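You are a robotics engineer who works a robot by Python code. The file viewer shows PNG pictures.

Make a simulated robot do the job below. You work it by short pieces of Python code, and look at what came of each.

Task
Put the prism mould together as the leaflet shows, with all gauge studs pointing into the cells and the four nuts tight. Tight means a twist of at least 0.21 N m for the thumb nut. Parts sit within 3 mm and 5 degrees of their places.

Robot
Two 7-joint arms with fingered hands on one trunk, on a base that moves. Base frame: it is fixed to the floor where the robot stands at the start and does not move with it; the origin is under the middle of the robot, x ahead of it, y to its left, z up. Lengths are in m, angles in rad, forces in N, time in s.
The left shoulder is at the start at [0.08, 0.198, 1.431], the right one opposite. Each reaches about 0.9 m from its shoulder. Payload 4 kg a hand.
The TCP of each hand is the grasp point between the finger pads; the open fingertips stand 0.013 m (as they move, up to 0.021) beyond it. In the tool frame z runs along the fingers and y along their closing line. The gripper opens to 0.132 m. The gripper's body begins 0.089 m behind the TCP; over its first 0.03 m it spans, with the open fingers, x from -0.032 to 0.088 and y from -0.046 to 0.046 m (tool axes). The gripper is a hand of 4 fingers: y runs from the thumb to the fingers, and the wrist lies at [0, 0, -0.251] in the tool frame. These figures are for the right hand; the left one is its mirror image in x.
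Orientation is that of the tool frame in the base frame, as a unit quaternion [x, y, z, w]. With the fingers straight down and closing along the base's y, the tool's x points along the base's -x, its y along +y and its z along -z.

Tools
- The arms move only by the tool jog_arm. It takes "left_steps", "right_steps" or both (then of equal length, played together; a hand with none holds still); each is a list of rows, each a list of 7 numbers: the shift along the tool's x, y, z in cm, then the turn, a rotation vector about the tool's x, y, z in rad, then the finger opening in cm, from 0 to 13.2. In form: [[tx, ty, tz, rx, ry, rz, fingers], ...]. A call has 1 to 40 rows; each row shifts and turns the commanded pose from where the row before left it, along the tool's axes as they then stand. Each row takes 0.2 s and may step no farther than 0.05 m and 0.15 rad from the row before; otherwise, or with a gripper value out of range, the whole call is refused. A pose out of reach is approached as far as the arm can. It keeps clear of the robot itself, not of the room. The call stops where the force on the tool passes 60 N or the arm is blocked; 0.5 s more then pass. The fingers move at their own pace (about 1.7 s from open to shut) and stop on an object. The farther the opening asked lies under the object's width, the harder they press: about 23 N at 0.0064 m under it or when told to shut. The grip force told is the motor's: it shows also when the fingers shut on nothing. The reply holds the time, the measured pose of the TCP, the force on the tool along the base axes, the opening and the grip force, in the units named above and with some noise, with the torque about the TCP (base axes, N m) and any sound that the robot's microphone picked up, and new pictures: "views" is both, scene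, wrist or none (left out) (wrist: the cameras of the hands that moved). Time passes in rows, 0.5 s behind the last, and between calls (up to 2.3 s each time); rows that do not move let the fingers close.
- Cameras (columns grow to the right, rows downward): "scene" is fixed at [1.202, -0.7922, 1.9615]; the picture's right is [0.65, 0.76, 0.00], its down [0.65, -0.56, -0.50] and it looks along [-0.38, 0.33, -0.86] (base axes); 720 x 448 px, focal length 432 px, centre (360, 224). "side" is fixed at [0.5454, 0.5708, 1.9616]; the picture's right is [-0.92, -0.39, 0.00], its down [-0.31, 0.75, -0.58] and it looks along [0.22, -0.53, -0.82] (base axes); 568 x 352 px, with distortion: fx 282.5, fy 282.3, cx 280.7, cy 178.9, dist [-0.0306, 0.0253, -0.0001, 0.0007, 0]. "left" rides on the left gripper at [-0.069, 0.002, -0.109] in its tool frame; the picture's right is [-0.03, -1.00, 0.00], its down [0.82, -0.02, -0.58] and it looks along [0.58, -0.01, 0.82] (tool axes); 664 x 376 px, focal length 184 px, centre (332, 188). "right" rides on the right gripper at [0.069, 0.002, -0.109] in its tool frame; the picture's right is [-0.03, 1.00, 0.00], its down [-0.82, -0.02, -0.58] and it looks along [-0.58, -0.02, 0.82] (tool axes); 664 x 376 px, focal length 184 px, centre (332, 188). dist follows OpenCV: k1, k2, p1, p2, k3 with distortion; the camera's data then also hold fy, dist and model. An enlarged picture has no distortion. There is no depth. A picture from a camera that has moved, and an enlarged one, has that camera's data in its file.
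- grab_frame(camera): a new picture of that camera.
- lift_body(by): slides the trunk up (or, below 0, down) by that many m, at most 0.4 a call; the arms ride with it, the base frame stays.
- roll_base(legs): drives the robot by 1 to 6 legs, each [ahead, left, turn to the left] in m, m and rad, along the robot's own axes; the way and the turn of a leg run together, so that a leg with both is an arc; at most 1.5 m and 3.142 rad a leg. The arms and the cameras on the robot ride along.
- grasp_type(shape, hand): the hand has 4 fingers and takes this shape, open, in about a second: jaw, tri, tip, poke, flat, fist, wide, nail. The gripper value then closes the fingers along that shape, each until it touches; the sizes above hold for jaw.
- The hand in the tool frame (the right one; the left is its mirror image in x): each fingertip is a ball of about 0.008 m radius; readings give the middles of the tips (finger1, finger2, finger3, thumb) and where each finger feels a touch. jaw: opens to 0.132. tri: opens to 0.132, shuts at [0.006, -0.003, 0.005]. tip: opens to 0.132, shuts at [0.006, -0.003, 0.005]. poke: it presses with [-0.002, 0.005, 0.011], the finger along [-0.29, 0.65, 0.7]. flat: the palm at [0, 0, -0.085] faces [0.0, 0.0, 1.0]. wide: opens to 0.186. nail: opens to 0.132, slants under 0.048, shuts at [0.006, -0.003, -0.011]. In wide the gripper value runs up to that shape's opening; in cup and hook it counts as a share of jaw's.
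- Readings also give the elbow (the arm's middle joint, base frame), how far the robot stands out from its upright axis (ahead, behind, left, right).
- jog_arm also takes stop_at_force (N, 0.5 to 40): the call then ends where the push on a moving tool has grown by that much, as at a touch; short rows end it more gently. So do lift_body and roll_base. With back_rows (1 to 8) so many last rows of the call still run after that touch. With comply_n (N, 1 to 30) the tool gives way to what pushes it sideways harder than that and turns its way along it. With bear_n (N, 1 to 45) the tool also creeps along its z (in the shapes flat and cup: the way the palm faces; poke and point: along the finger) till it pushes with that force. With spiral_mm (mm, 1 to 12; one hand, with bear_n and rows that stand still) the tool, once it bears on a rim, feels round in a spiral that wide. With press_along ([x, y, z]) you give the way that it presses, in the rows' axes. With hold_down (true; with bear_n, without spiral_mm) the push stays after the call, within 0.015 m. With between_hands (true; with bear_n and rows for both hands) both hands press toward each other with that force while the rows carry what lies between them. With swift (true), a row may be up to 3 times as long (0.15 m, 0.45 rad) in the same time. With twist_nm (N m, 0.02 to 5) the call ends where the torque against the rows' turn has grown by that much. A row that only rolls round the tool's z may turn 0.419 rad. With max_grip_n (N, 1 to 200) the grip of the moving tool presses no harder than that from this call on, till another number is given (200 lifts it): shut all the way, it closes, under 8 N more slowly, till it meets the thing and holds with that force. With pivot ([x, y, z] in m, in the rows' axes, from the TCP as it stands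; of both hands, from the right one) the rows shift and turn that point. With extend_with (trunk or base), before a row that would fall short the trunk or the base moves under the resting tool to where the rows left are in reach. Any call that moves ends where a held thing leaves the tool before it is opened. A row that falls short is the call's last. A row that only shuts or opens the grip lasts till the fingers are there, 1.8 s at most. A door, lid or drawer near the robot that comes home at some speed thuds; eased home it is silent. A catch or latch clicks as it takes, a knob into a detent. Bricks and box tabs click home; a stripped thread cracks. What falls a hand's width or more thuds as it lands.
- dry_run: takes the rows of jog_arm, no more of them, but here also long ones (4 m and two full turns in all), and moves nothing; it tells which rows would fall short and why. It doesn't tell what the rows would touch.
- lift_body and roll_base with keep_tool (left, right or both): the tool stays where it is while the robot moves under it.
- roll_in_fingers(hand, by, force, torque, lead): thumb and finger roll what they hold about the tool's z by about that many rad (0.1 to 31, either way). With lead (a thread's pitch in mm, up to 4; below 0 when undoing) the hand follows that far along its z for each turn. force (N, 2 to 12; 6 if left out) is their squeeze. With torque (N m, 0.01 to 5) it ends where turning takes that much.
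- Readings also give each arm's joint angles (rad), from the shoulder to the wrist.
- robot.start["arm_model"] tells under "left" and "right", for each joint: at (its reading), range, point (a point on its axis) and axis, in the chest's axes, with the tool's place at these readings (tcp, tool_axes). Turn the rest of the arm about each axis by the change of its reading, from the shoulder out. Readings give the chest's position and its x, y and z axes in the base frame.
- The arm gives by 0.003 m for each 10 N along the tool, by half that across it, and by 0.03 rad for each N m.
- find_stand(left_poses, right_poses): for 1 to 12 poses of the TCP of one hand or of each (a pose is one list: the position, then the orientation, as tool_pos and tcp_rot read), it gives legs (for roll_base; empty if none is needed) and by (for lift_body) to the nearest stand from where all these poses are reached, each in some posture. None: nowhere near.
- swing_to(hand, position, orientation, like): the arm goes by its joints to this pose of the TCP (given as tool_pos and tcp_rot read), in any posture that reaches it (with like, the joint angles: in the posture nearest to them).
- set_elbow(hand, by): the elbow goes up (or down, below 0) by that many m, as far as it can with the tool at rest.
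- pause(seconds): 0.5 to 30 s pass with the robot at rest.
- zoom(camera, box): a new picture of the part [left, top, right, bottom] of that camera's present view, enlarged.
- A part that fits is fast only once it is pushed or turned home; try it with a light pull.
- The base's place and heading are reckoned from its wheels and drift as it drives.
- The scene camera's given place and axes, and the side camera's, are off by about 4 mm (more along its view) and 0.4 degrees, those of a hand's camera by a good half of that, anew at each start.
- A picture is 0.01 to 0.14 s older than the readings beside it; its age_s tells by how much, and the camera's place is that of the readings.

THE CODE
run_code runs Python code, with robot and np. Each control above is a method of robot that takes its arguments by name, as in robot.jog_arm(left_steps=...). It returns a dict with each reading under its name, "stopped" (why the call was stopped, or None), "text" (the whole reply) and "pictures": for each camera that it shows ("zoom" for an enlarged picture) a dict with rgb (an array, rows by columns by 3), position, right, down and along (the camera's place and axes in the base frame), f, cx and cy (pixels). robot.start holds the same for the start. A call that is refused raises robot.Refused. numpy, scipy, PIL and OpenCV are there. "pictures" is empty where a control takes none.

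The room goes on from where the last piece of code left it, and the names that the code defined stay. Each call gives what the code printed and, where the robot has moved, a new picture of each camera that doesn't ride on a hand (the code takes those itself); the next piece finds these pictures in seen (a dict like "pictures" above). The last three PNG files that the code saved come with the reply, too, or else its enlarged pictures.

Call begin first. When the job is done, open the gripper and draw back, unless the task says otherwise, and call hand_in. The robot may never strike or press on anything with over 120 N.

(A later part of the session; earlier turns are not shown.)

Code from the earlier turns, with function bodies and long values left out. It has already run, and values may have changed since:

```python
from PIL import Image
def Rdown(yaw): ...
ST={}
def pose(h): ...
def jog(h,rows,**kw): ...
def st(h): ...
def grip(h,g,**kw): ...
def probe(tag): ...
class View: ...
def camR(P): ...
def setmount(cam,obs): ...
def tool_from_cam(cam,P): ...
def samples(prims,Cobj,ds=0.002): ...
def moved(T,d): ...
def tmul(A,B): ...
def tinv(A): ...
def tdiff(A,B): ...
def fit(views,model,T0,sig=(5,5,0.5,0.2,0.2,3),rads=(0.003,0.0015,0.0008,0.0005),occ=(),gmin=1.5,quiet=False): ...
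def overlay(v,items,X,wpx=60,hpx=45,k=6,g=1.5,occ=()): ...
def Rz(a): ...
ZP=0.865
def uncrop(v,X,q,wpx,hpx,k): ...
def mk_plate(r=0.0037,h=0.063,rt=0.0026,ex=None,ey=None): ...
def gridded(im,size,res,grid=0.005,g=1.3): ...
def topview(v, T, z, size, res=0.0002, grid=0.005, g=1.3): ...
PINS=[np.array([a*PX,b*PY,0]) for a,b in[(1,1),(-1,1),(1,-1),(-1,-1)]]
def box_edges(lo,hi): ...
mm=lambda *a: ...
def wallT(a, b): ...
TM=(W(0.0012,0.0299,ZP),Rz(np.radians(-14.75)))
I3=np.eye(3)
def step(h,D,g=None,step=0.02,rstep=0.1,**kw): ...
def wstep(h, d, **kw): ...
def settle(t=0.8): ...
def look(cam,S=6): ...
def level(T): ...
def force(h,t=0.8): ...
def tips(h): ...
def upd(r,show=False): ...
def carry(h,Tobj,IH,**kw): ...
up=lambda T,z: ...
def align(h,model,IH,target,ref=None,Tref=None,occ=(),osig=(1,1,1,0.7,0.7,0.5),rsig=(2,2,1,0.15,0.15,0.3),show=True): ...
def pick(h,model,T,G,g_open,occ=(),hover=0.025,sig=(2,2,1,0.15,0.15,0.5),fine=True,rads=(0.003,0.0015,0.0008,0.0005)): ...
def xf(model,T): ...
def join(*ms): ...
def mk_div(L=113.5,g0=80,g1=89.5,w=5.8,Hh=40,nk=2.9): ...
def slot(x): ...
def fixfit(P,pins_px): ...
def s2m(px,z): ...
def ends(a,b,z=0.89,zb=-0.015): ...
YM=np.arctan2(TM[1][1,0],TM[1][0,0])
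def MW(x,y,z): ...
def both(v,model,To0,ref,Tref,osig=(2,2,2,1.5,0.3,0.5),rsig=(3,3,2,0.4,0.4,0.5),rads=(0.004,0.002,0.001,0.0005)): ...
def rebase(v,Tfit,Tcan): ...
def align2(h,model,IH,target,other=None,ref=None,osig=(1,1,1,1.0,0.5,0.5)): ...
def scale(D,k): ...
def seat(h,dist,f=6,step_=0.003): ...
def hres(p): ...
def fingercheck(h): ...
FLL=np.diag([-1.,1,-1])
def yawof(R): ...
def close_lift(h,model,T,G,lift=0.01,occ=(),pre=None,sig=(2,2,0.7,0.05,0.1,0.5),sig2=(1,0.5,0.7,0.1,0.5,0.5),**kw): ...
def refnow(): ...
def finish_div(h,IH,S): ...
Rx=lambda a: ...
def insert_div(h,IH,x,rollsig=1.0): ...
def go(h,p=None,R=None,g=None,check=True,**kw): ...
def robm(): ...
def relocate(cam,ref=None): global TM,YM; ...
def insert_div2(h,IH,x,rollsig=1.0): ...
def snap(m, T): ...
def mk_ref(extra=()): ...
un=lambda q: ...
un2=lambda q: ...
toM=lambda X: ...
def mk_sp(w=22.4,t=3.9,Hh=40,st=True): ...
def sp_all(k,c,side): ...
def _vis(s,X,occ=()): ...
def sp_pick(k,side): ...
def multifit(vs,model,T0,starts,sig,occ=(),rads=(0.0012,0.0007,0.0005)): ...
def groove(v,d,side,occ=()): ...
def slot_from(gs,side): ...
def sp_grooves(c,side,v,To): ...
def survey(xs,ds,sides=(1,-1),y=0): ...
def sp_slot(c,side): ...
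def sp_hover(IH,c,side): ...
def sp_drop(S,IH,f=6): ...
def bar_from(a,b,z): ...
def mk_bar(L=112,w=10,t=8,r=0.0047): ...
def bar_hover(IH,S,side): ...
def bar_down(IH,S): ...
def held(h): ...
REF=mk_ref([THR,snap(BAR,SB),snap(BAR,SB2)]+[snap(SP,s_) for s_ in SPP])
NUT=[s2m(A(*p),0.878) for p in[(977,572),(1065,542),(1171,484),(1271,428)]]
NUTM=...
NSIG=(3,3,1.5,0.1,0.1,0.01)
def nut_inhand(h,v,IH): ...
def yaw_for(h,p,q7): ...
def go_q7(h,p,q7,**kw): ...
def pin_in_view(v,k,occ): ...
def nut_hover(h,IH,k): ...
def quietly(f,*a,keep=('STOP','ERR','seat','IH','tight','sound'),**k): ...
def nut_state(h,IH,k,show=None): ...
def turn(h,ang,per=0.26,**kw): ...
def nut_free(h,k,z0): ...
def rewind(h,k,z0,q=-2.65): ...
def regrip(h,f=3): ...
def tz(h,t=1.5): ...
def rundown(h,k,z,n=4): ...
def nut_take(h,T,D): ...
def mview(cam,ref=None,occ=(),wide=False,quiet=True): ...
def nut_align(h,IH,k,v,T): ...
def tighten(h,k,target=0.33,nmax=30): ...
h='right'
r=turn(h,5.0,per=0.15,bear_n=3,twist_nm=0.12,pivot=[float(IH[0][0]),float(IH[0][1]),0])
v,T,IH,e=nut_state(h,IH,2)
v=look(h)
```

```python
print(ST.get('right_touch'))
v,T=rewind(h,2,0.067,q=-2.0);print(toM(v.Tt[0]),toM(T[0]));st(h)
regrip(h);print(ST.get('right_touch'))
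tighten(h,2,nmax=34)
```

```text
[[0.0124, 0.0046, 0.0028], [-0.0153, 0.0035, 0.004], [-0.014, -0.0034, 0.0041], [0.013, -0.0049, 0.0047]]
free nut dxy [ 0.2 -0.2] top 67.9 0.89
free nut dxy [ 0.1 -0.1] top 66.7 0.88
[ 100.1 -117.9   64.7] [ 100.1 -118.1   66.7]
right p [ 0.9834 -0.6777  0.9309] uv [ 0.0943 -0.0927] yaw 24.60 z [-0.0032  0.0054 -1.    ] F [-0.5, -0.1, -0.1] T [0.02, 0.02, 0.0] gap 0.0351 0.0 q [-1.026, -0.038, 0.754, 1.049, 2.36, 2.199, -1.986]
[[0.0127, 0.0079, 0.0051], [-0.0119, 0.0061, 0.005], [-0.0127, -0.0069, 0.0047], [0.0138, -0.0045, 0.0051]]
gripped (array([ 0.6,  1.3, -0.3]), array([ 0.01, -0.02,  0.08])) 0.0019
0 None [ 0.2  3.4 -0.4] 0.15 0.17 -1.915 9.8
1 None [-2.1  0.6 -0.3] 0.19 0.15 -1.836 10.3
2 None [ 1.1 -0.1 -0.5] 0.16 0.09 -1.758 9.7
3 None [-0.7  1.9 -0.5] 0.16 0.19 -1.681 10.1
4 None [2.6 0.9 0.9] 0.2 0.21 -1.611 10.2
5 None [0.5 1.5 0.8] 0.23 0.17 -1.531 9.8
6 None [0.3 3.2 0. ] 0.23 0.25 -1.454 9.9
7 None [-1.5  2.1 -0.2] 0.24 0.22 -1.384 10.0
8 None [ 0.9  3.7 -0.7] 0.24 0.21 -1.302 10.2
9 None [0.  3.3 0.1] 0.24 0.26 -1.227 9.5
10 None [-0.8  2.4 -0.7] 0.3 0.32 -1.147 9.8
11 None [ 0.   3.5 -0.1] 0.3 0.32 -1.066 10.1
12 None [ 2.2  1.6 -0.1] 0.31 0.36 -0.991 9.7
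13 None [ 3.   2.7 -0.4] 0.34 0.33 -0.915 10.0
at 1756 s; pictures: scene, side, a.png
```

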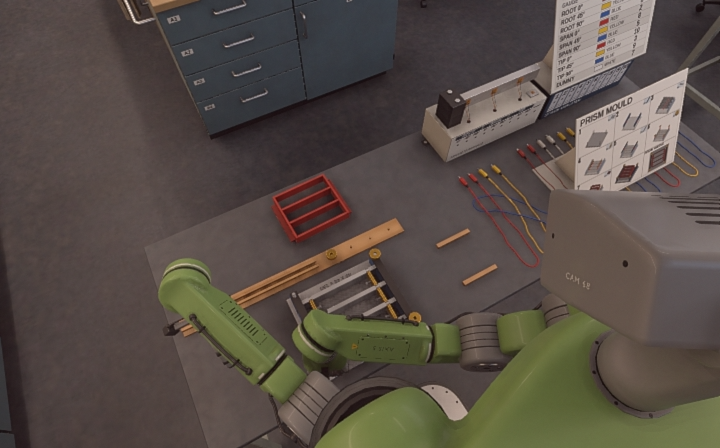

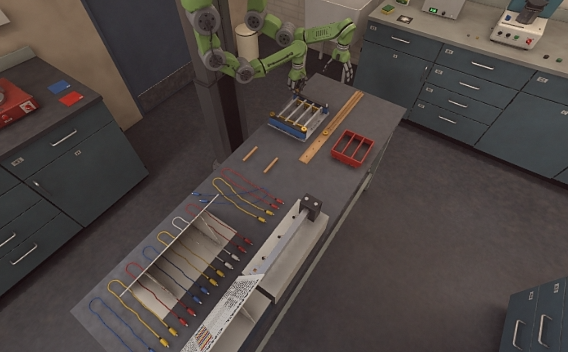

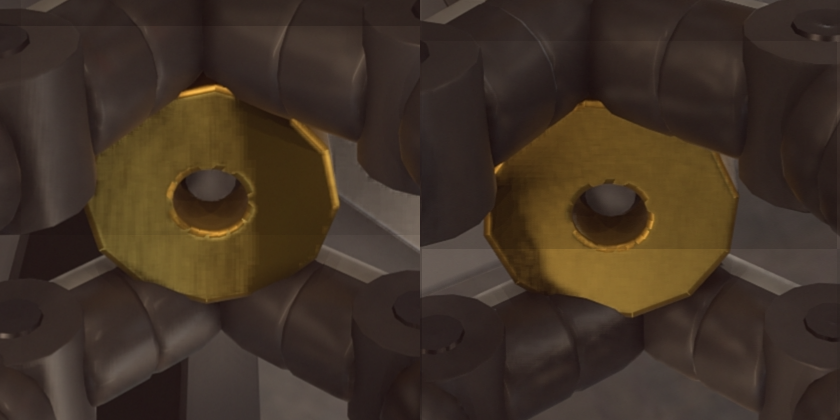

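```python
grip(h,3.4,max_grip_n=200);settle(0.5)
v,T=nut_free(h,2,0.0674)
wstep(h,[0,0,0.06],step=0.01)
go('right',MW(-80,240,140),Rdown(YM+np.pi));st('right')
h='left';k=0;T=tmul(TM,(np.r_[NUT[k][:2],0.0105],I3));GNL=(mm(0,0,-2),Rz(np.pi/2)@FLL);H=tmul(T,GNL)
print(H[1].round(2),yawof(H[1])-YM,yawof(pose('left')[1])-YM)
grip(h,3.4,max_grip_n=200)
go(h,H[0]+[0,0,0.12],H[1],g=3.4);st(h);go(h,H[0]+[0,0,0.07],H[1],g=3.4)
v,T,D=pick(h,NUTM,T,GNL,3.4,sig=NSIG);print(toM(T[0]));st(h)
Image.fromarray(overlay(v,[(NUTM,T)],T[0],160,130,4)).save('a.png')
```

```text
free nut dxy [-0.1 -0.3] top 66.6 0.82
right p [ 0.903  -0.2841  1.0084] uv [-0.0681  0.2747] yaw 165.05 z [ 0.0025  0.0037 -1.    ] F [0.2, -0.3, -0.4] T [0.0, 0.01, -0.03] gap 0.0361 0.1 q [-0.03, -0.218, 0.963, 1.243, 2.047, 2.63, 0.538]
[[-0.26 -0.97  0.  ]
 [-0.97  0.26  0.  ]
 [ 0.    0.   -1.  ]] 1.5707963267948963 -1.5783138496232236
left p [ 0.7522 -0.4653  0.9923] uv [-0.1768  0.0655] yaw 74.89 z [-0.0035 -0.0052 -1.    ] F [-0.1, 0.5, -0.5] T [0.03, -0.03, 0.0] gap 0.034 0.0 q [-0.333, 0.578, 0.129, 1.171, 2.231, 2.393, 2.539]
fit n=111 inl=0.86 med=0.16 d [ 0.12 -2.52 -0.56 -0.   -0.    0.  ]
fit n=111 inl=0.89 med=0.13 d [-1.34 -0.71 -0.58  0.   -0.    0.  ]
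to grasp [ 0.47 -0.38 17.9  -0.12  0.19  0.14]
[-180.8   21.8    9.4]
left p [ 0.7503 -0.4669  0.8892] uv [-0.1783  0.0636] yaw 74.79 z [ 0.0004  0.0028 -1.    ] F [-0.3, 0.2, -0.5] T [0.01, -0.02, -0.02] gap 0.034 0.1 q [-0.326, 0.658, -0.068, 0.974, 2.536, 1.895, 2.829]
at 1782 s; pictures: scene, side, a.png
```

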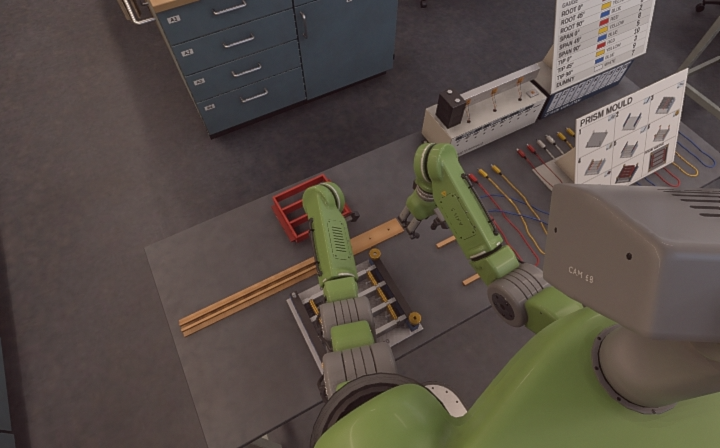

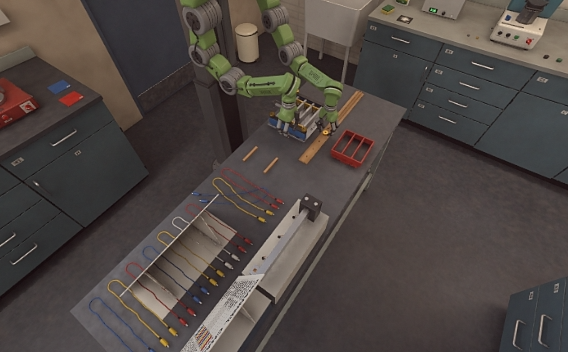

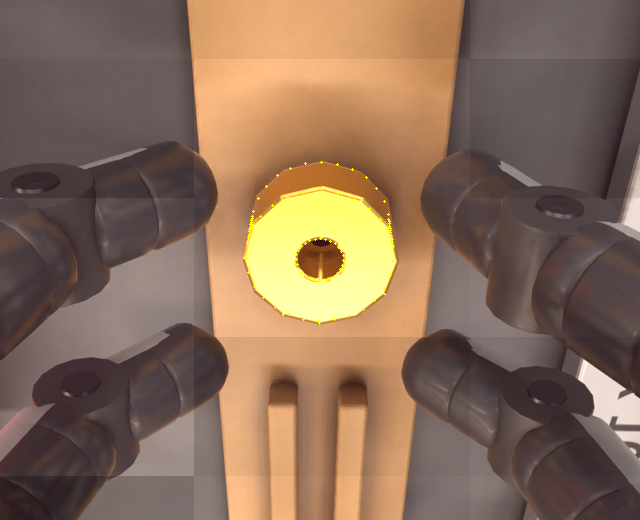

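```python
IH=nut_take(h,T,D);st(h)
```

```text
fit n=40 inl=0.95 med=0.09 d [-0.15 -0.07  0.12 -0.01 -0.01  0.  ]
IH [ 0.4  0.3 -2.5] 0.0 2.9 [[-0.0131, 0.0047, 0.0061], [0.0143, 0.0049, 0.0056], [0.0135, -0.003, 0.0058], [-0.0146, -0.003, 0.006]]
IH [ 0.5  0.3 -2.5] 0.97 [-181.5   21.8   22.7]
left p [ 0.7506 -0.4662  0.8846] uv [-0.1782  0.0643] yaw 74.89 z [-0.0048 -0.0036 -1.    ] F [0.1, 0.2, -0.2] T [-0.02, 0.0, -0.01] gap 0.0 2.7 q [-0.33, 0.66, -0.073, 0.96, 2.538, 1.873, 2.845]
at 1790 s; pictures: scene, side, a.png
```

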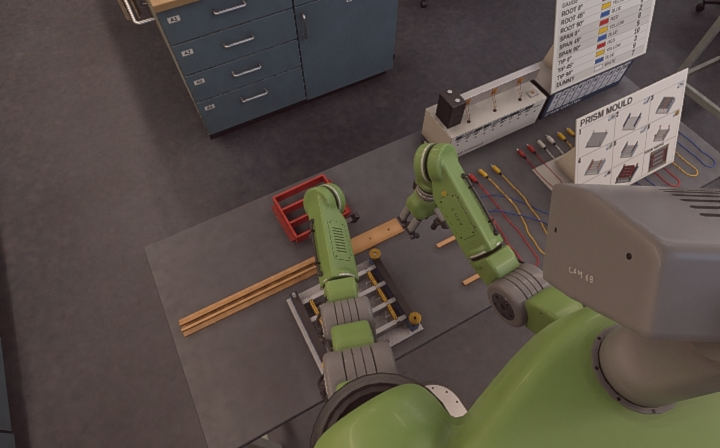

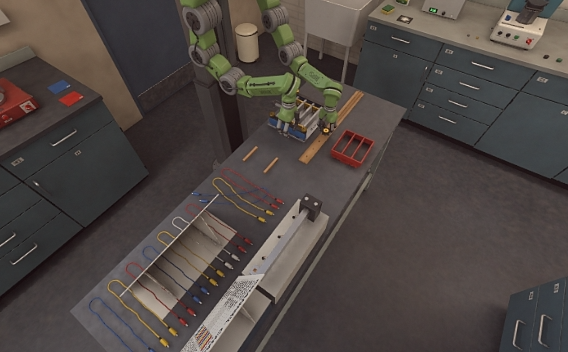

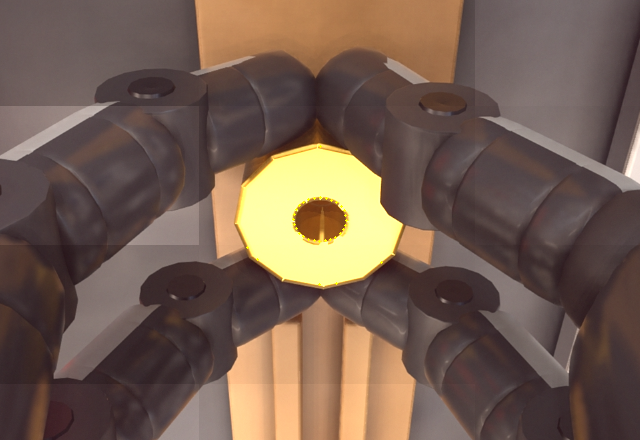

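```python
wstep(h,[0,0,0.09],step=0.01)
IH=nut_hover(h,IH,3);st(h)
```

```text
left ref n1554 0.66 [-1.1 -1.3 -0.3 -0.2 -0.2 -0.3] sd [0.08 0.05 0.03]
nut in tool [ 0.5   0.29 -2.49] 40 0.85
pin [-100.3 -118.5    0. ] 80 0.42 [0.12 0.18]
ERR [ 1.03  0.72 -2.36] tilt [ 0.23 -0.07]
ERR [-0.38  0.72 -0.75] tilt [ 0.18 -0.03]
ERR [-0.98 -0.08  0.47] tilt [ 0.02 -0.  ]
ERR [ 0.16 -0.19  0.58] tilt [-0.    0.03]
left p [ 0.7918 -0.6244  0.9496] uv [-0.1042 -0.0815] yaw 87.00 z [ 0.0028 -0.0029 -1.    ] F [-0.2, -0.1, -0.1] T [-0.02, -0.01, 0.01] gap 0.0 3.1 q [-0.063, 0.168, 0.251, 1.508, 2.152, 2.505, 2.398]
at 1802 s; pictures: scene, side, a.png
```

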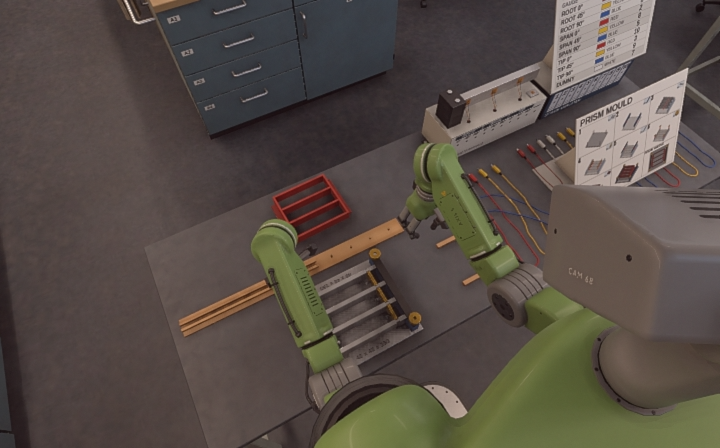

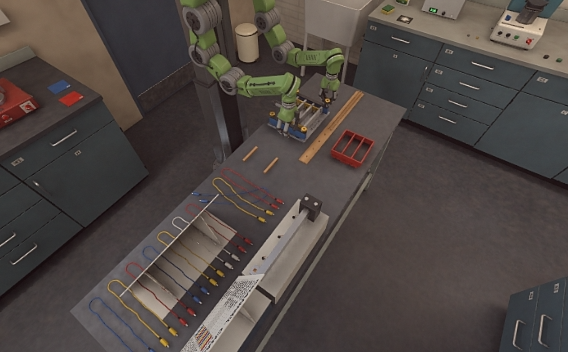

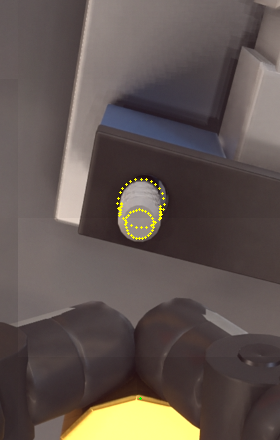

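```python
r=seat(h,0.020,2.5,0.001)
v,T,IH,e=nut_state(h,IH,3);print(e)
for i in range(3):
    r=jog(h,[[0]*7]*6,bear_n=3);z0=e[2]
    v,T,IH,e=nut_state(h,IH,3);print(e)
    if e[2]<73.5 or e[2]>z0-0.7: break
Image.fromarray(overlay(v,[(NUTM,T)],T[0],120,100,6,g=1.0)).save('a.png')
```

```text
STOPPED: stopped in row 18 (left hand): the force on the tool changed by as much as was asked; the commanded pose now lies on the row's line, as far along as the tool got
seat dz -14.4 [ 0.6  0.2 -0.6] [-0.3  0.  -0.8]
nut: dxy [-0.8  0. ] bottom above bar 4.5 in tool [ 0.3  0.4 -2.5] F [-0.3, 0.1, -1.1] T [-0.03, 0.01, 0.0] q7 2.456
[-0.8  0.  74.5]
nut: dxy [-0.5  0. ] bottom above bar 1.5 in tool [ 0.6  0.4 -2.5] F [0.3, -0.2, 1.9] T [-0.02, -0.02, 0.02] q7 2.47
[-0.5  0.  71.5]
at 1811 s; pictures: scene, side, a.png
```

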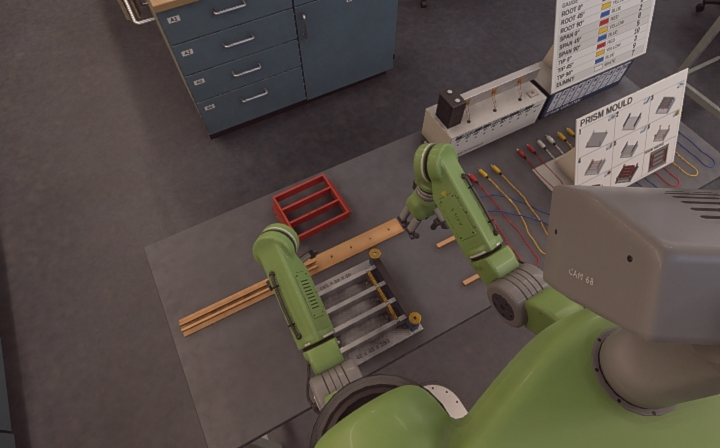

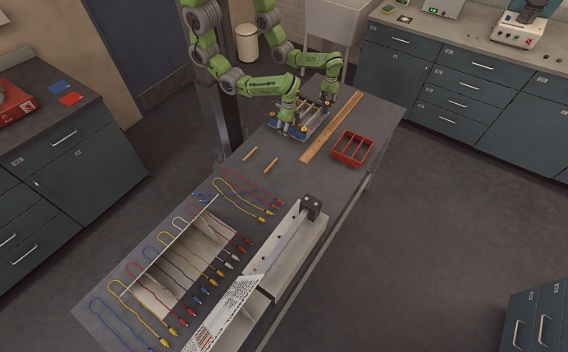

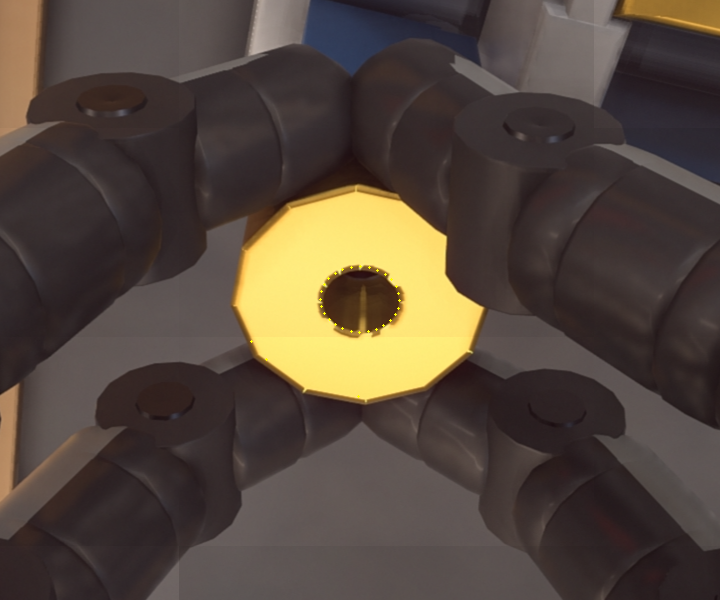

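```python
r=turn(h,5.0,per=0.15,bear_n=3,twist_nm=0.12)
v,T,IH,e=nut_state(h,IH,3);print(e)
if not r['stopped']:
    ok,z=rundown(h,3,0.0712,6);print(ok,z);st(h)
v=look(h);Image.fromarray(overlay(v,[],tmul(TM,(PINS[3]+[0,0,0.067],I3))[0],120,100,6,g=1.0)).save('a.png')
```

```text
nut: dxy [ 0.9 -0.1] bottom above bar -0.7 in tool [ 0.6 -0.  -2.5] F [-0.2, 1.4, 2.8] T [-0.01, 0.01, 0.02] q7 -2.398
[ 0.9 -0.1 69.3]
top 71.6 turned 5.05 tz 0.03
top 69.7 turned 5.05 tz 0.04
top 67.8 turned 5.06 tz 0.01
top 66.7 turned 5.06 tz 0.07
STOPPED: stopped in row 6 (left hand): the force on the tool passed its limit at 66 N (the readings are from after the stop); the commanded pose is now the measured one
STOPPED: stopped in row 12 (left hand): the torque grew by the amount asked; the commanded pose is now the measured one
top 66.4 turned 1.63 tz 0.07
True 0.06607555732484076
left p [ 0.7897 -0.6208  0.9295] uv [-0.1071 -0.0784] yaw 161.36 z [ 0.0003  0.002  -1.    ] F [-0.7, -2.2, 0.1] T [-0.03, -0.01, 0.07] gap 0.0001 2.7 q [-0.079, -0.077, 0.789, 1.04, 2.381, 2.178, -2.351]
at 1911 s; hardest force stop 66 N; pictures: scene, side, a.png
```

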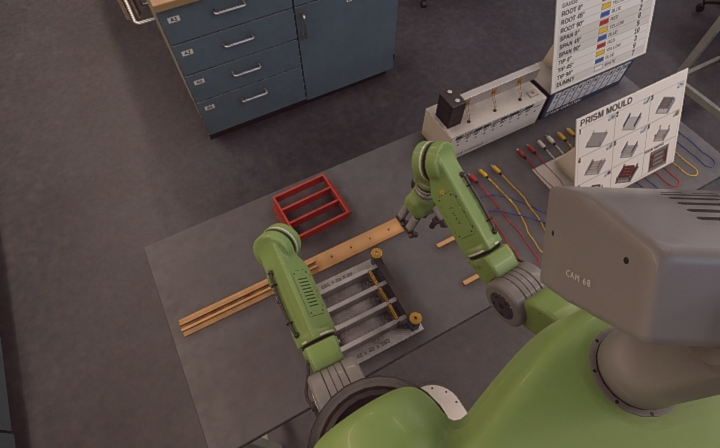

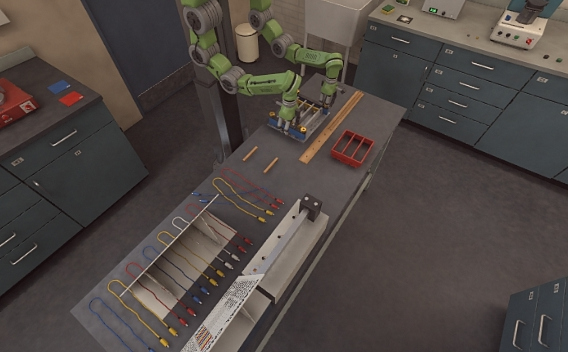

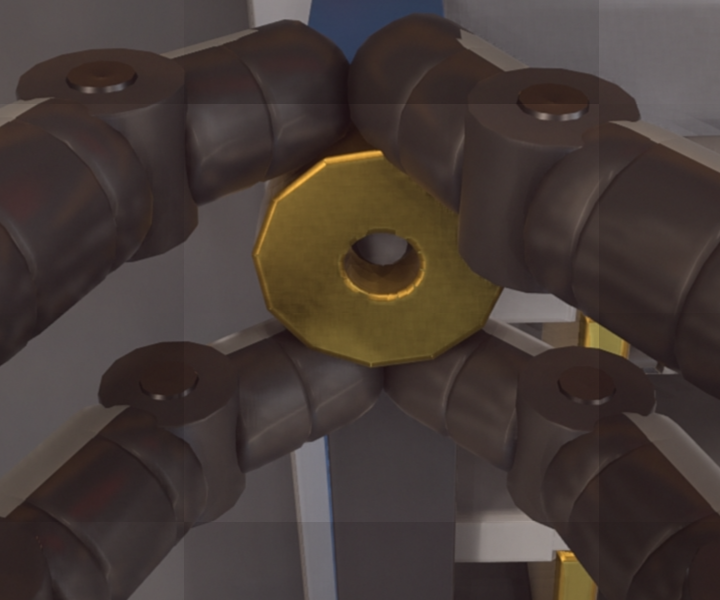

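```python
print(ST.get('left_touch'),ST['left_fingertips'])
grip(h,2.4,max_grip_n=200);print(force(h),ST['left_fingertips'])
wstep(h,[0,0,0.012],step=0.003,stop_at_force=8);print(force(h))
grip(h,3.4);wstep(h,[0,0,0.05],step=0.01)
TM_old=TM
v=look(h);Image.fromarray(overlay(v,[(REF,TM)],TM[0],520,360,2,g=1.3)).save('a.png')
v=look('right');Image.fromarray(overlay(v,[(REF,TM)],TM[0],360,260,3,g=1.3)).save('b.png')
```

```text
[[-0.0155, 0.005, 0.006], [0.0135, 0.0034, 0.0042], [0.0133, -0.0072, 0.0055], [-0.0153, -0.0055, 0.0024]] [[-0.0176, 0.0088, 0.0064], [0.0173, 0.0054, 0.0044], [0.0179, -0.0092, 0.0048], [-0.0197, -0.0049, 0.0044]]
(array([0.1, 0.1, 0.1]), array([ 0.01, -0.03, -0.01])) [[-0.0177, 0.0206, 0.0059], [0.0181, 0.0199, 0.0054], [0.0183, -0.0211, 0.005], [-0.0171, -0.0205, 0.0052]]
(array([ 0.3, -0.1,  0.3]), array([-0.04,  0.02,  0.  ]))
at 1920 s; pictures: scene, side, a.png, b.png
```

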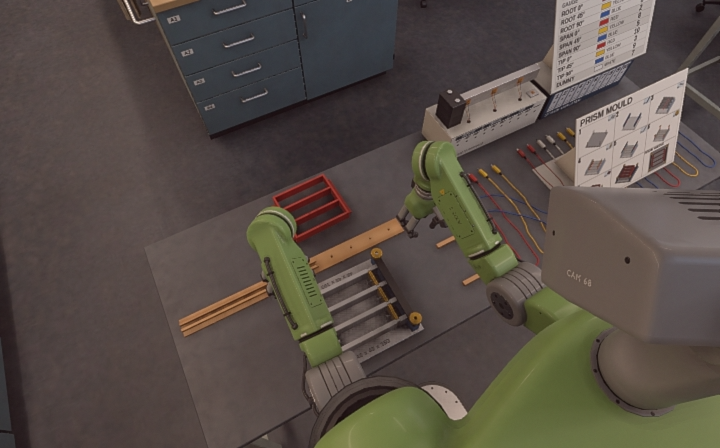

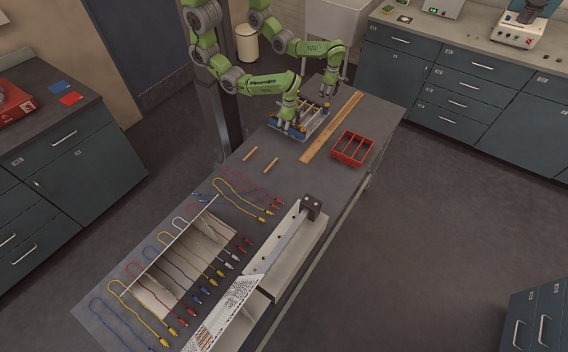

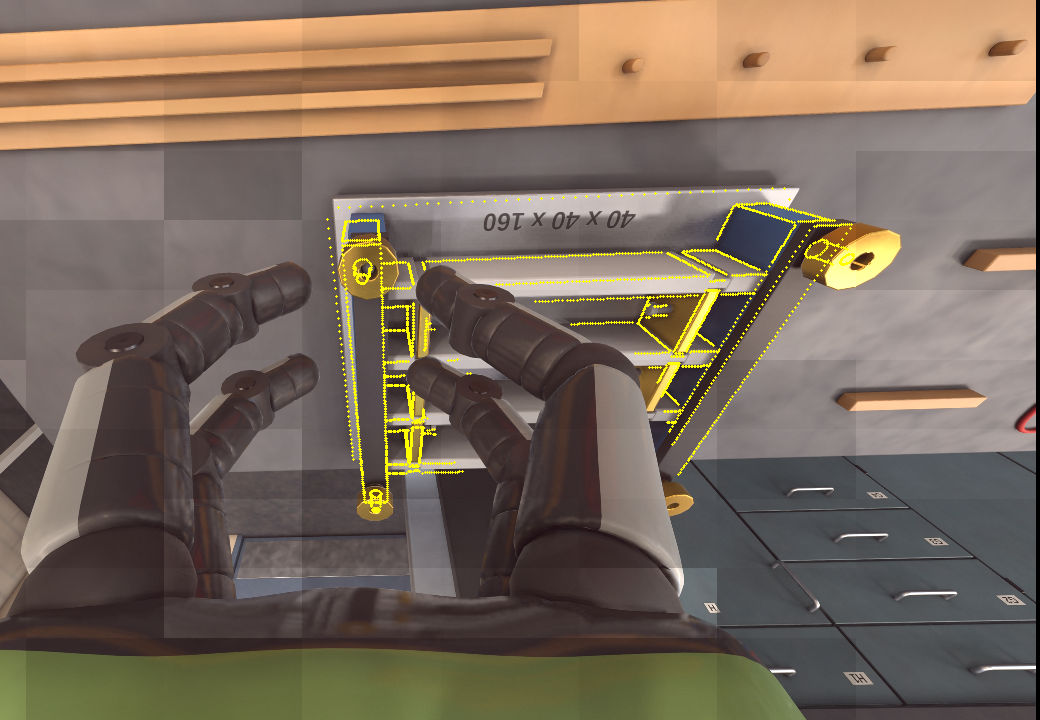

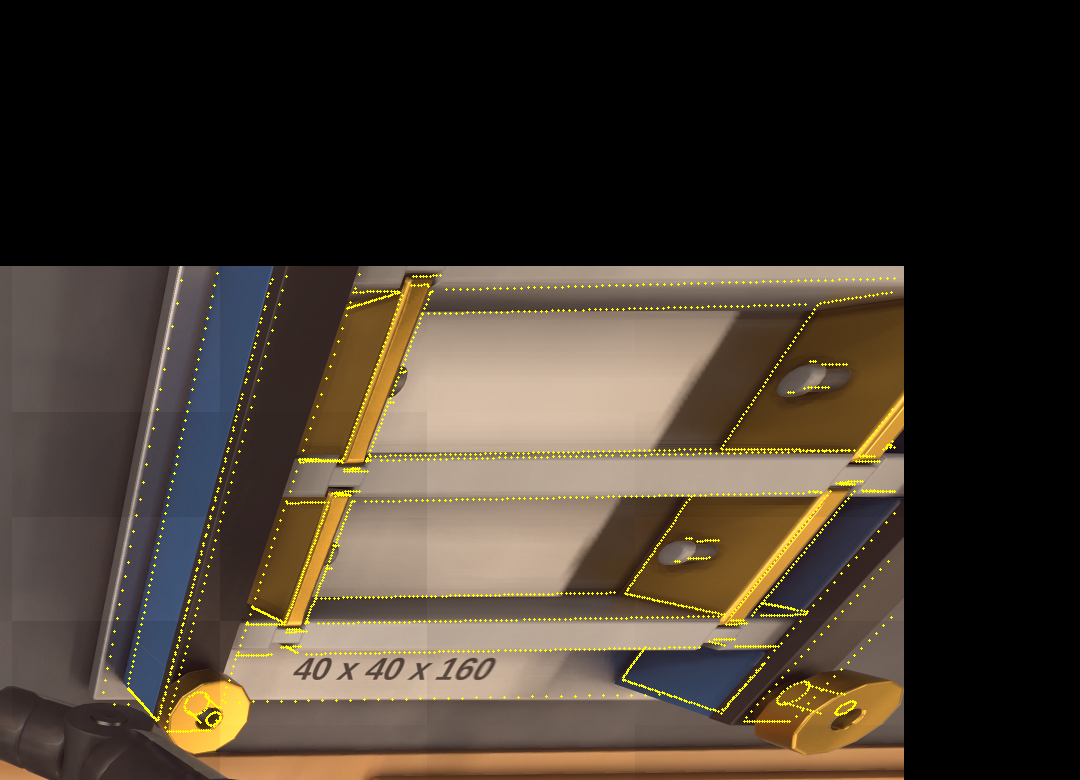

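```python
v,T=relocate('left',REF);TL=TM;TM=TM_old
v2,T2=relocate('right',REF);print(tdiff(TL,TM).round(2))
TM=TL;YM=np.arctan2(TM[1][1,0],TM[1][0,0])
Image.fromarray(overlay(v,[(REF,T)],TM[0],360,220,3,g=1.3)).save('a.png')
Image.fromarray(overlay(v2,[(REF,T2)],TM[0],360,260,3,g=1.3)[260:]).save('b.png')
```

```text
relocate 1982 0.55 [-2.23  1.21 -1.   -0.04 -0.05 -1.19] [0.06 0.04 0.07 0.04 0.04 0.02]
relocate 1823 0.66 [-0.07  0.81 -0.79 -0.01  0.37 -0.99] [0.03 0.1  0.11 0.03 0.05 0.02]
[ 2.16 -0.36  0.    0.    0.    0.2 ]
at 1922 s; pictures: scene, side, a.png, b.png
```

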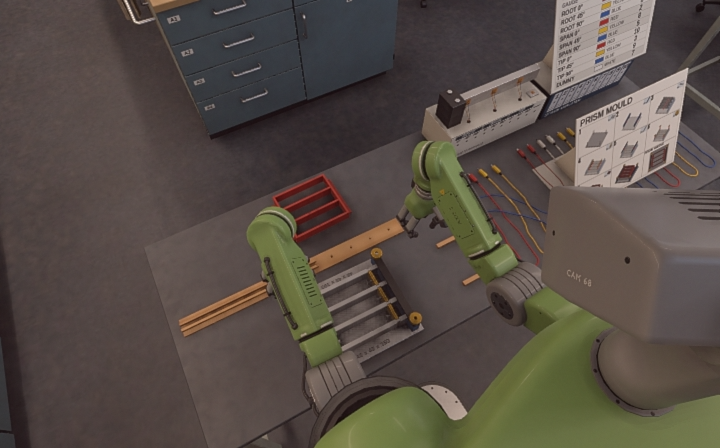

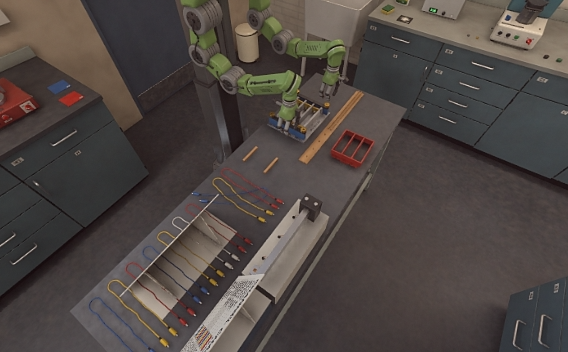

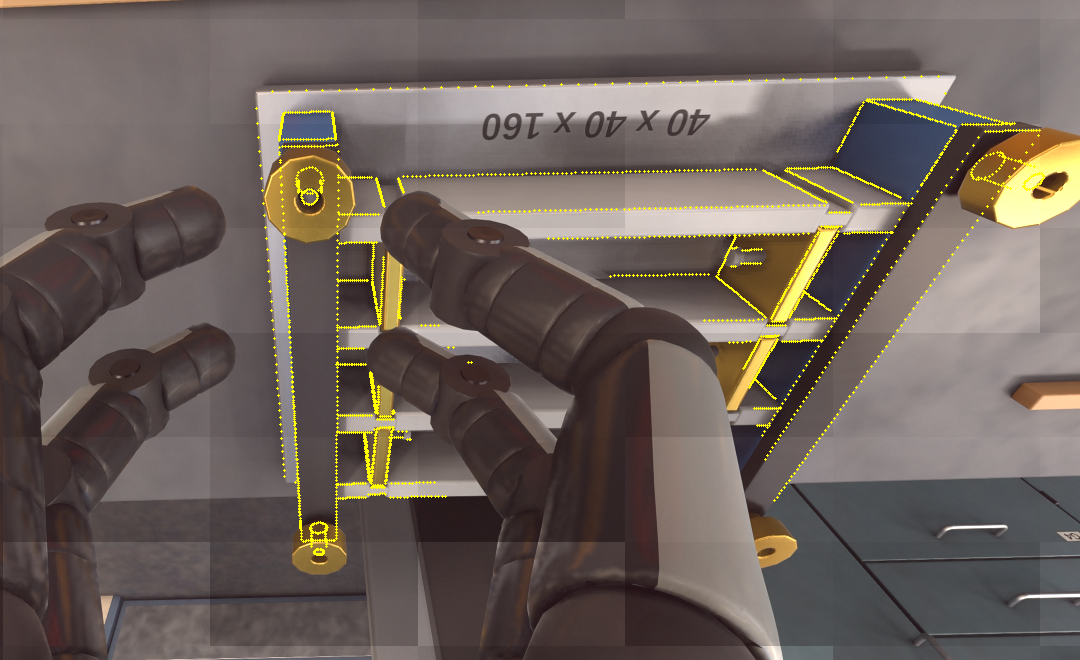

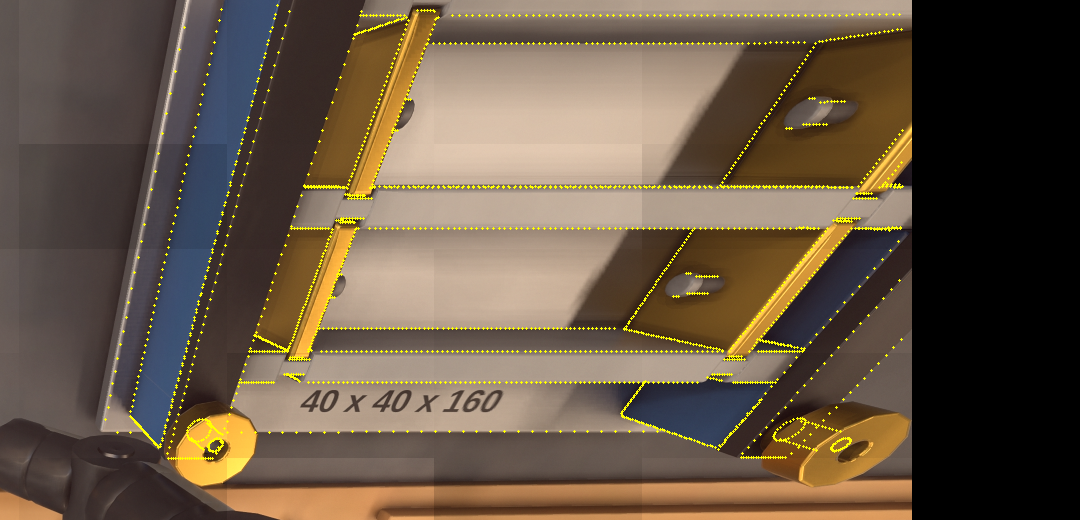

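```python
def at_nut(h,k,q=2.0,zt=0.0662):
    sg=-1 if h=='right' else 1;c=tmul(TM,(PINS[k],I3))[0]
    go_q7(h,c+[0,0,0.11],sg*q,g=3.4,step=0.02,rstep=0.14)
    for i,z in enumerate([0.085,zt,zt,zt]):
        v,T=nut_free(h,k,0.067);tgt=np.r_[(T[0][:2]+c[:2])/2,ZP+z];e=tgt-v.Tt[0]
        if i>1 and np.linalg.norm(e)<0.0009: break
        r=step(h,(v.Tt[1].T@e*(1 if i<2 else 0.6),v.Tt[1].T@Rdown(yawof(v.Tt[1])) if i<2 else I3),step=0.005,stop_at_force=6)
    print('tool',toM(v.Tt[0]));return v,T
v,T=at_nut('left',3)
regrip(h);print(ST.get('left_touch'))
tighten(h,3,nmax=34)
```

```text
free nut dxy [-0.3  0.1] top 67.8 0.87
free nut dxy [-0.3  0.1] top 67.5 0.78
free nut dxy [-0.4  0.2] top 67.0 0.8
free nut dxy [-0.4  0.1] top 67.0 0.76
tool [-100.  -118.1   66.1]
[[-0.0129, 0.0057, 0.0071], [0.014, 0.0043, 0.0057], [0.0129, -0.0048, 0.005], [-0.0137, -0.003, 0.0048]]
gripped (array([-0.7,  0.2,  1. ]), array([ 0.02,  0.  , -0.07])) 0.0
0 None [-1.4 -1.  -0.4] 0.03 0.02 1.922 7.2
1 None [-1.3 -0.8 -0.5] 0.08 0.09 1.838 9.9
2 None [-1.9 -0.2  0.1] 0.12 0.17 1.763 9.7
3 None [-1.  -1.  -0.8] 0.16 0.13 1.686 10.2
4 None [-3.4 -2.1 -1.7] 0.18 0.21 1.606 10.0
5 None [-3.8 -1.2 -1.9] 0.2 0.2 1.524 9.8
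6 None [-3.8 -0.4 -2.6] 0.21 0.2 1.447 9.7
7 None [-4.5  2.5 -1.6] 0.23 0.13 1.368 9.2
8 None [-4.3 -0.2 -0.6] 0.24 0.19 1.297 10.4
9 None [-3.7 -0.2 -1.8] 0.21 0.21 1.216 9.9
10 None [-4.8  2.  -2.2] 0.25 0.22 1.133 10.1
11 None [-4.4  2.2 -2.8] 0.27 0.26 1.051 10.5
12 None [-4.3  1.8 -2.8] 0.31 0.27 0.977 10.3
13 None [-5.4  2.8 -2.9] 0.26 0.26 0.895 10.6
14 None [-4.8  2.5 -0.6] 0.27 0.24 0.812 9.9
15 None [-2.8  3.2  0. ] 0.15 0.1 0.737 9.8
16 None [-0.7  4.1  0.9] 0.19 0.24 0.654 10.2
17 None [-2.1  6.   0. ] 0.28 0.23 0.578 10.3
18 None [-1.3  4.5 -0.5] 0.27 0.24 0.503 9.7
19 None [-0.9  6.4 -0.3] 0.26 0.22 0.422 9.9
20 None [ 2.8  5.3 -1.5] 0.23 0.18 0.346 10.3
21 None [3.5 6.  1. ] 0.27 0.27 0.272 9.9
22 None [4.7 5.  2.4] 0.28 0.23 0.195 9.7
23 None [5.8 5.4 1.5] 0.26 0.19 0.103 9.4
24 None [7.5 4.5 0.7] 0.2 0.16 0.024 9.9
25 None [11.1  4.7  3. ] 0.23 0.21 -0.052 10.0
26 None [9.9 2.5 5. ] 0.18 0.16 -0.136 10.1
27 None [7.3 3.4 4.6] 0.09 0.01 -0.222 9.8
28 None [7.4 1.  1.9] 0.12 0.11 -0.293 10.2
29 None [8.4 1.6 5.2] 0.19 0.09 -0.374 10.0
30 None [7.3 0.6 1.9] 0.17 0.18 -0.445 10.4
31 None [6.6 0.2 2.1] 0.22 0.18 -0.525 9.9
32 None [10.1 -1.   3.4] 0.22 0.25 -0.609 10.6
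33 None [10.4 -1.1  2.4] 0.22 0.23 -0.688 9.6
at 1987 s; pictures: scene, side, a.png
```

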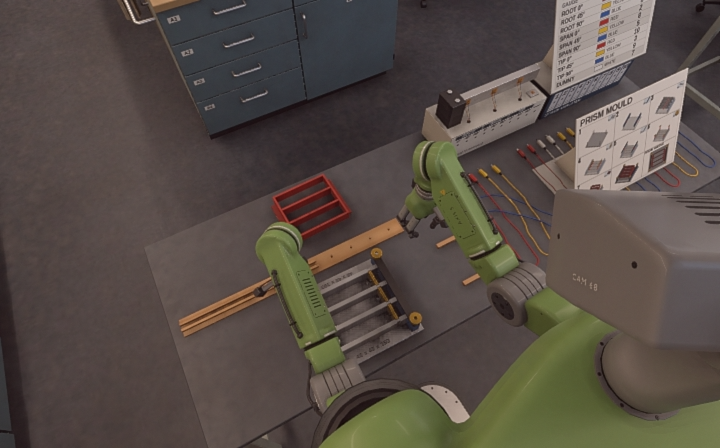

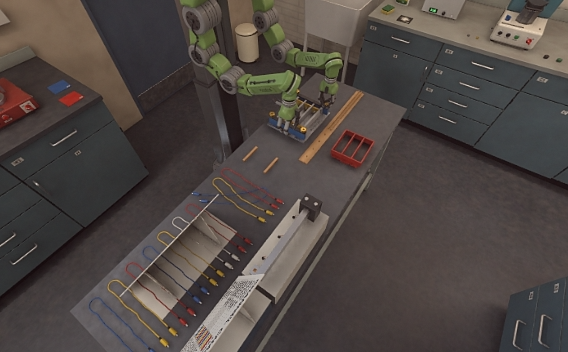

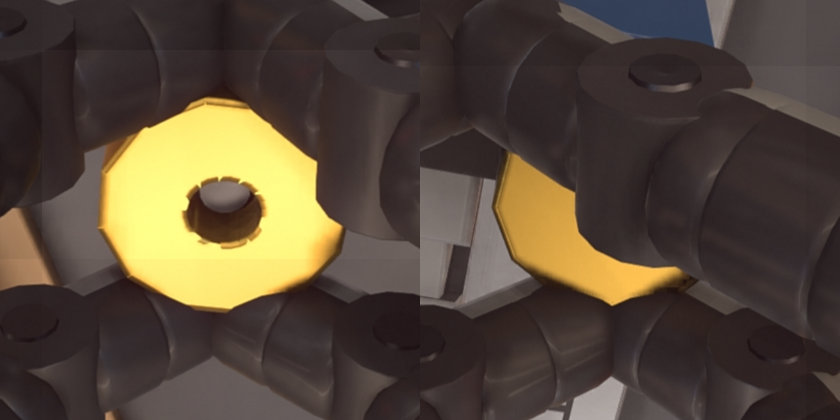

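```python
print(ST.get('left_touch'),ST['left_fingertips'])
grip(h,1.5,max_grip_n=200);print(force(h),ST['left_fingertips'])
grip(h,3.2);print(force(h),ST['left_fingertips'])
wstep(h,[0,0,0.02],step=0.004,stop_at_force=8);print(force(h))
v,T=nut_free(h,3,0.067);print(tdiff(TM,v.raw).round(2))
Image.fromarray(overlay(v,[(REF,TM),(NUTM,T)],T[0],200,150,5,g=1.1)).save('a.png')
```

```text
[None, None, None, [-0.0166, 0.0024, 0.0067]] [[-0.0176, 0.0121, 0.0079], [0.0175, 0.0, 0.0039], [0.0175, -0.0083, 0.0067], [-0.0195, 0.0062, 0.0]]
(array([30.2, -7.6,  9.5]), array([-0.19, -0.03,  0.35])) [[-0.0183, 0.0164, 0.0046], [0.018, 0.0153, 0.0048], [0.0171, -0.0194, 0.0056], [-0.0197, -0.0061, 0.0011]]
(array([26.7, -6.8, 10.8]), array([-0.18,  0.06,  0.21])) [[-0.0179, 0.0237, 0.005], [0.0189, 0.0238, 0.0046], [0.0183, -0.0249, 0.0048], [-0.019, -0.0136, 0.0011]]
STOPPED: stopped in row 2 (left hand): the force on the tool changed by as much as was asked; the commanded pose now lies on the row's line, as far along as the tool got
(array([19.3, -7.6, 11.4]), array([0.06, 0.11, 0.27]))
free nut dxy [-0.2 -0.1] top 67.4 0.79
[ 1.73  0.45 -0.4   0.09  0.18  0.12]
at 1995 s; pictures: scene, side, a.png
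```

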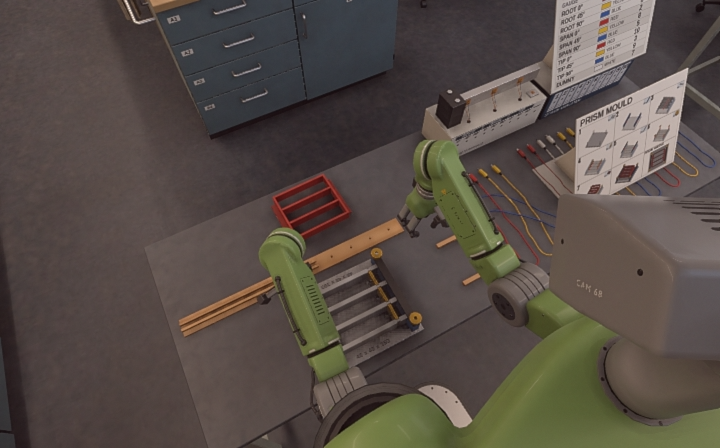

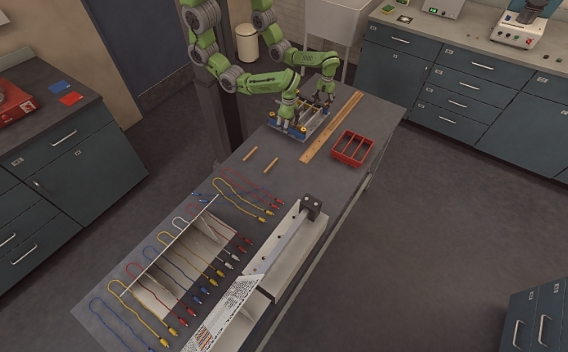

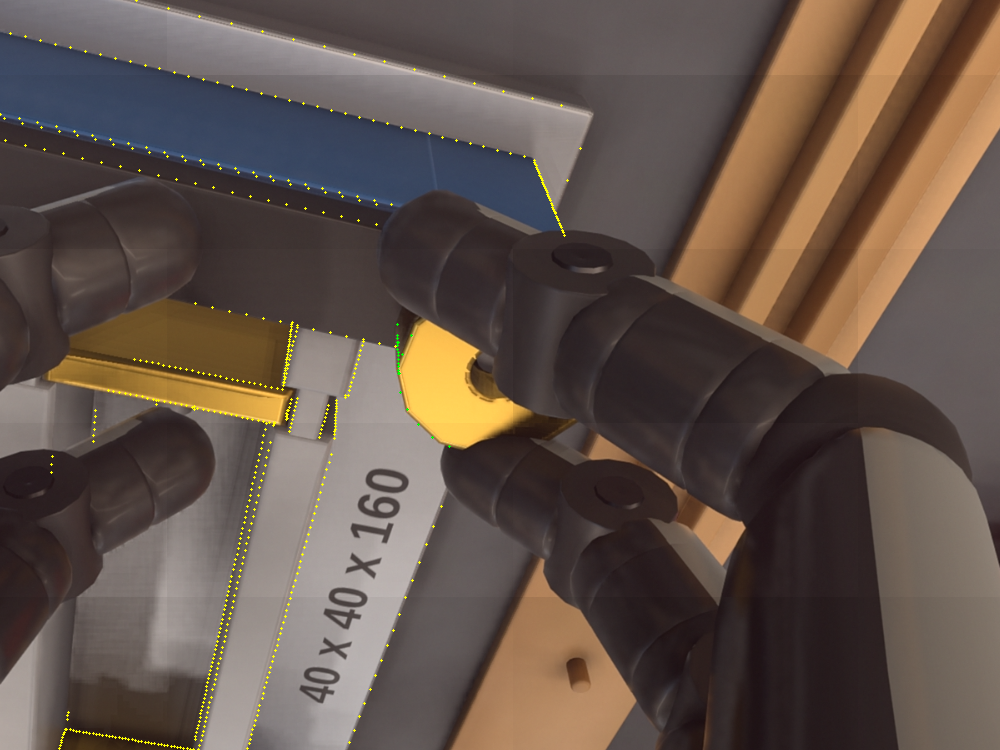

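```python
st(h);print(toM(v.Tt[0]),toM(pose(h)[0]),ST.get('left_touch'),ST['left_fingertips'])
for i in range(8):
    F=force(h,0.5)[0];print(F,toM(pose(h)[0]),ST.get('left_touch'))
    if np.linalg.norm(F)<2.5: break
    d=F/np.linalg.norm(F)*0.0015+[0,0,0.002];wstep(h,d,step=0.002)
v=mview(h,REF);print(toM(v.Tt[0]))
Image.fromarray(overlay(v,[(REF,TM),(NUTM,T)],T[0],200,150,5,g=1.1)).save('a.png')
```

```text
left p [ 0.8147 -0.6209  0.9345] uv [-0.0826 -0.0732] yaw -94.62 z [ 0.0298  0.003  -0.9996] F [17.4, -7.5, 10.5] T [0.0, 0.14, 0.28] gap 0.0294 0.1 q [-0.089, 0.073, 0.37, 1.426, 2.22, 2.435, -0.693]
[ -75.2 -112.5   69.5] [ -73.5 -112.8   69.5] [None, None, [0.0134, -0.0297, 0.0117], [-0.0155, -0.0223, 0.0056]] [[-0.0179, 0.0237, 0.005], [0.0189, 0.0238, 0.0046], [0.0181, -0.0268, 0.0055], [-0.0189, -0.0153, 0.0019]]
[19.3 -7.3  9.3] [ -73.7 -112.7   69.4] [None, None, [0.0142, -0.03, 0.0115], [-0.0148, -0.0207, 0.0059]]
[14.6 -1.8  0.3] [ -73.5 -112.7   69.9] [None, None, [0.0139, -0.0307, 0.0113], [-0.0152, -0.0221, 0.0056]]
[11.7 -1.1 -2.3] [ -73.4 -112.7   70. ] [None, None, [0.0139, -0.0306, 0.0107], [-0.0148, -0.022, 0.0066]]
[ 8.3 -1.5 -6.1] [ -72.4 -113.1   70.4] [None, None, [0.0124, -0.0308, 0.0106], [-0.0157, -0.0222, 0.006]]
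[ 5.9  0.  -8.4] [ -70.5 -111.3   71.9] [None, None, [0.0149, -0.0319, 0.0113], [-0.0155, -0.0238, 0.0058]]
[ 4.2  1.2 -9.9] [ -70.  -111.2   72.1] [None, None, [0.0139, -0.0318, 0.0129], [-0.0147, -0.0236, 0.0065]]
[  3.8   0.8 -12.2] [ -70.9 -112.3   71.1] [None, None, [0.014, -0.0329, 0.0124], [-0.0152, -0.0252, 0.0067]]
[  3.6   0.  -11.8] [ -70.9 -112.3   71.1] [None, None, [0.0141, -0.0333, 0.0117], [-0.0152, -0.0254, 0.0072]]
  left ref n1493 0.69 [ 1.5  0.  -0.2  0.2  0.2  0.1] sd [0.04 0.06 0.03]
[ -71.8 -111.8   71.5]
at 2004 s; pictures: scene, side, a.png
```

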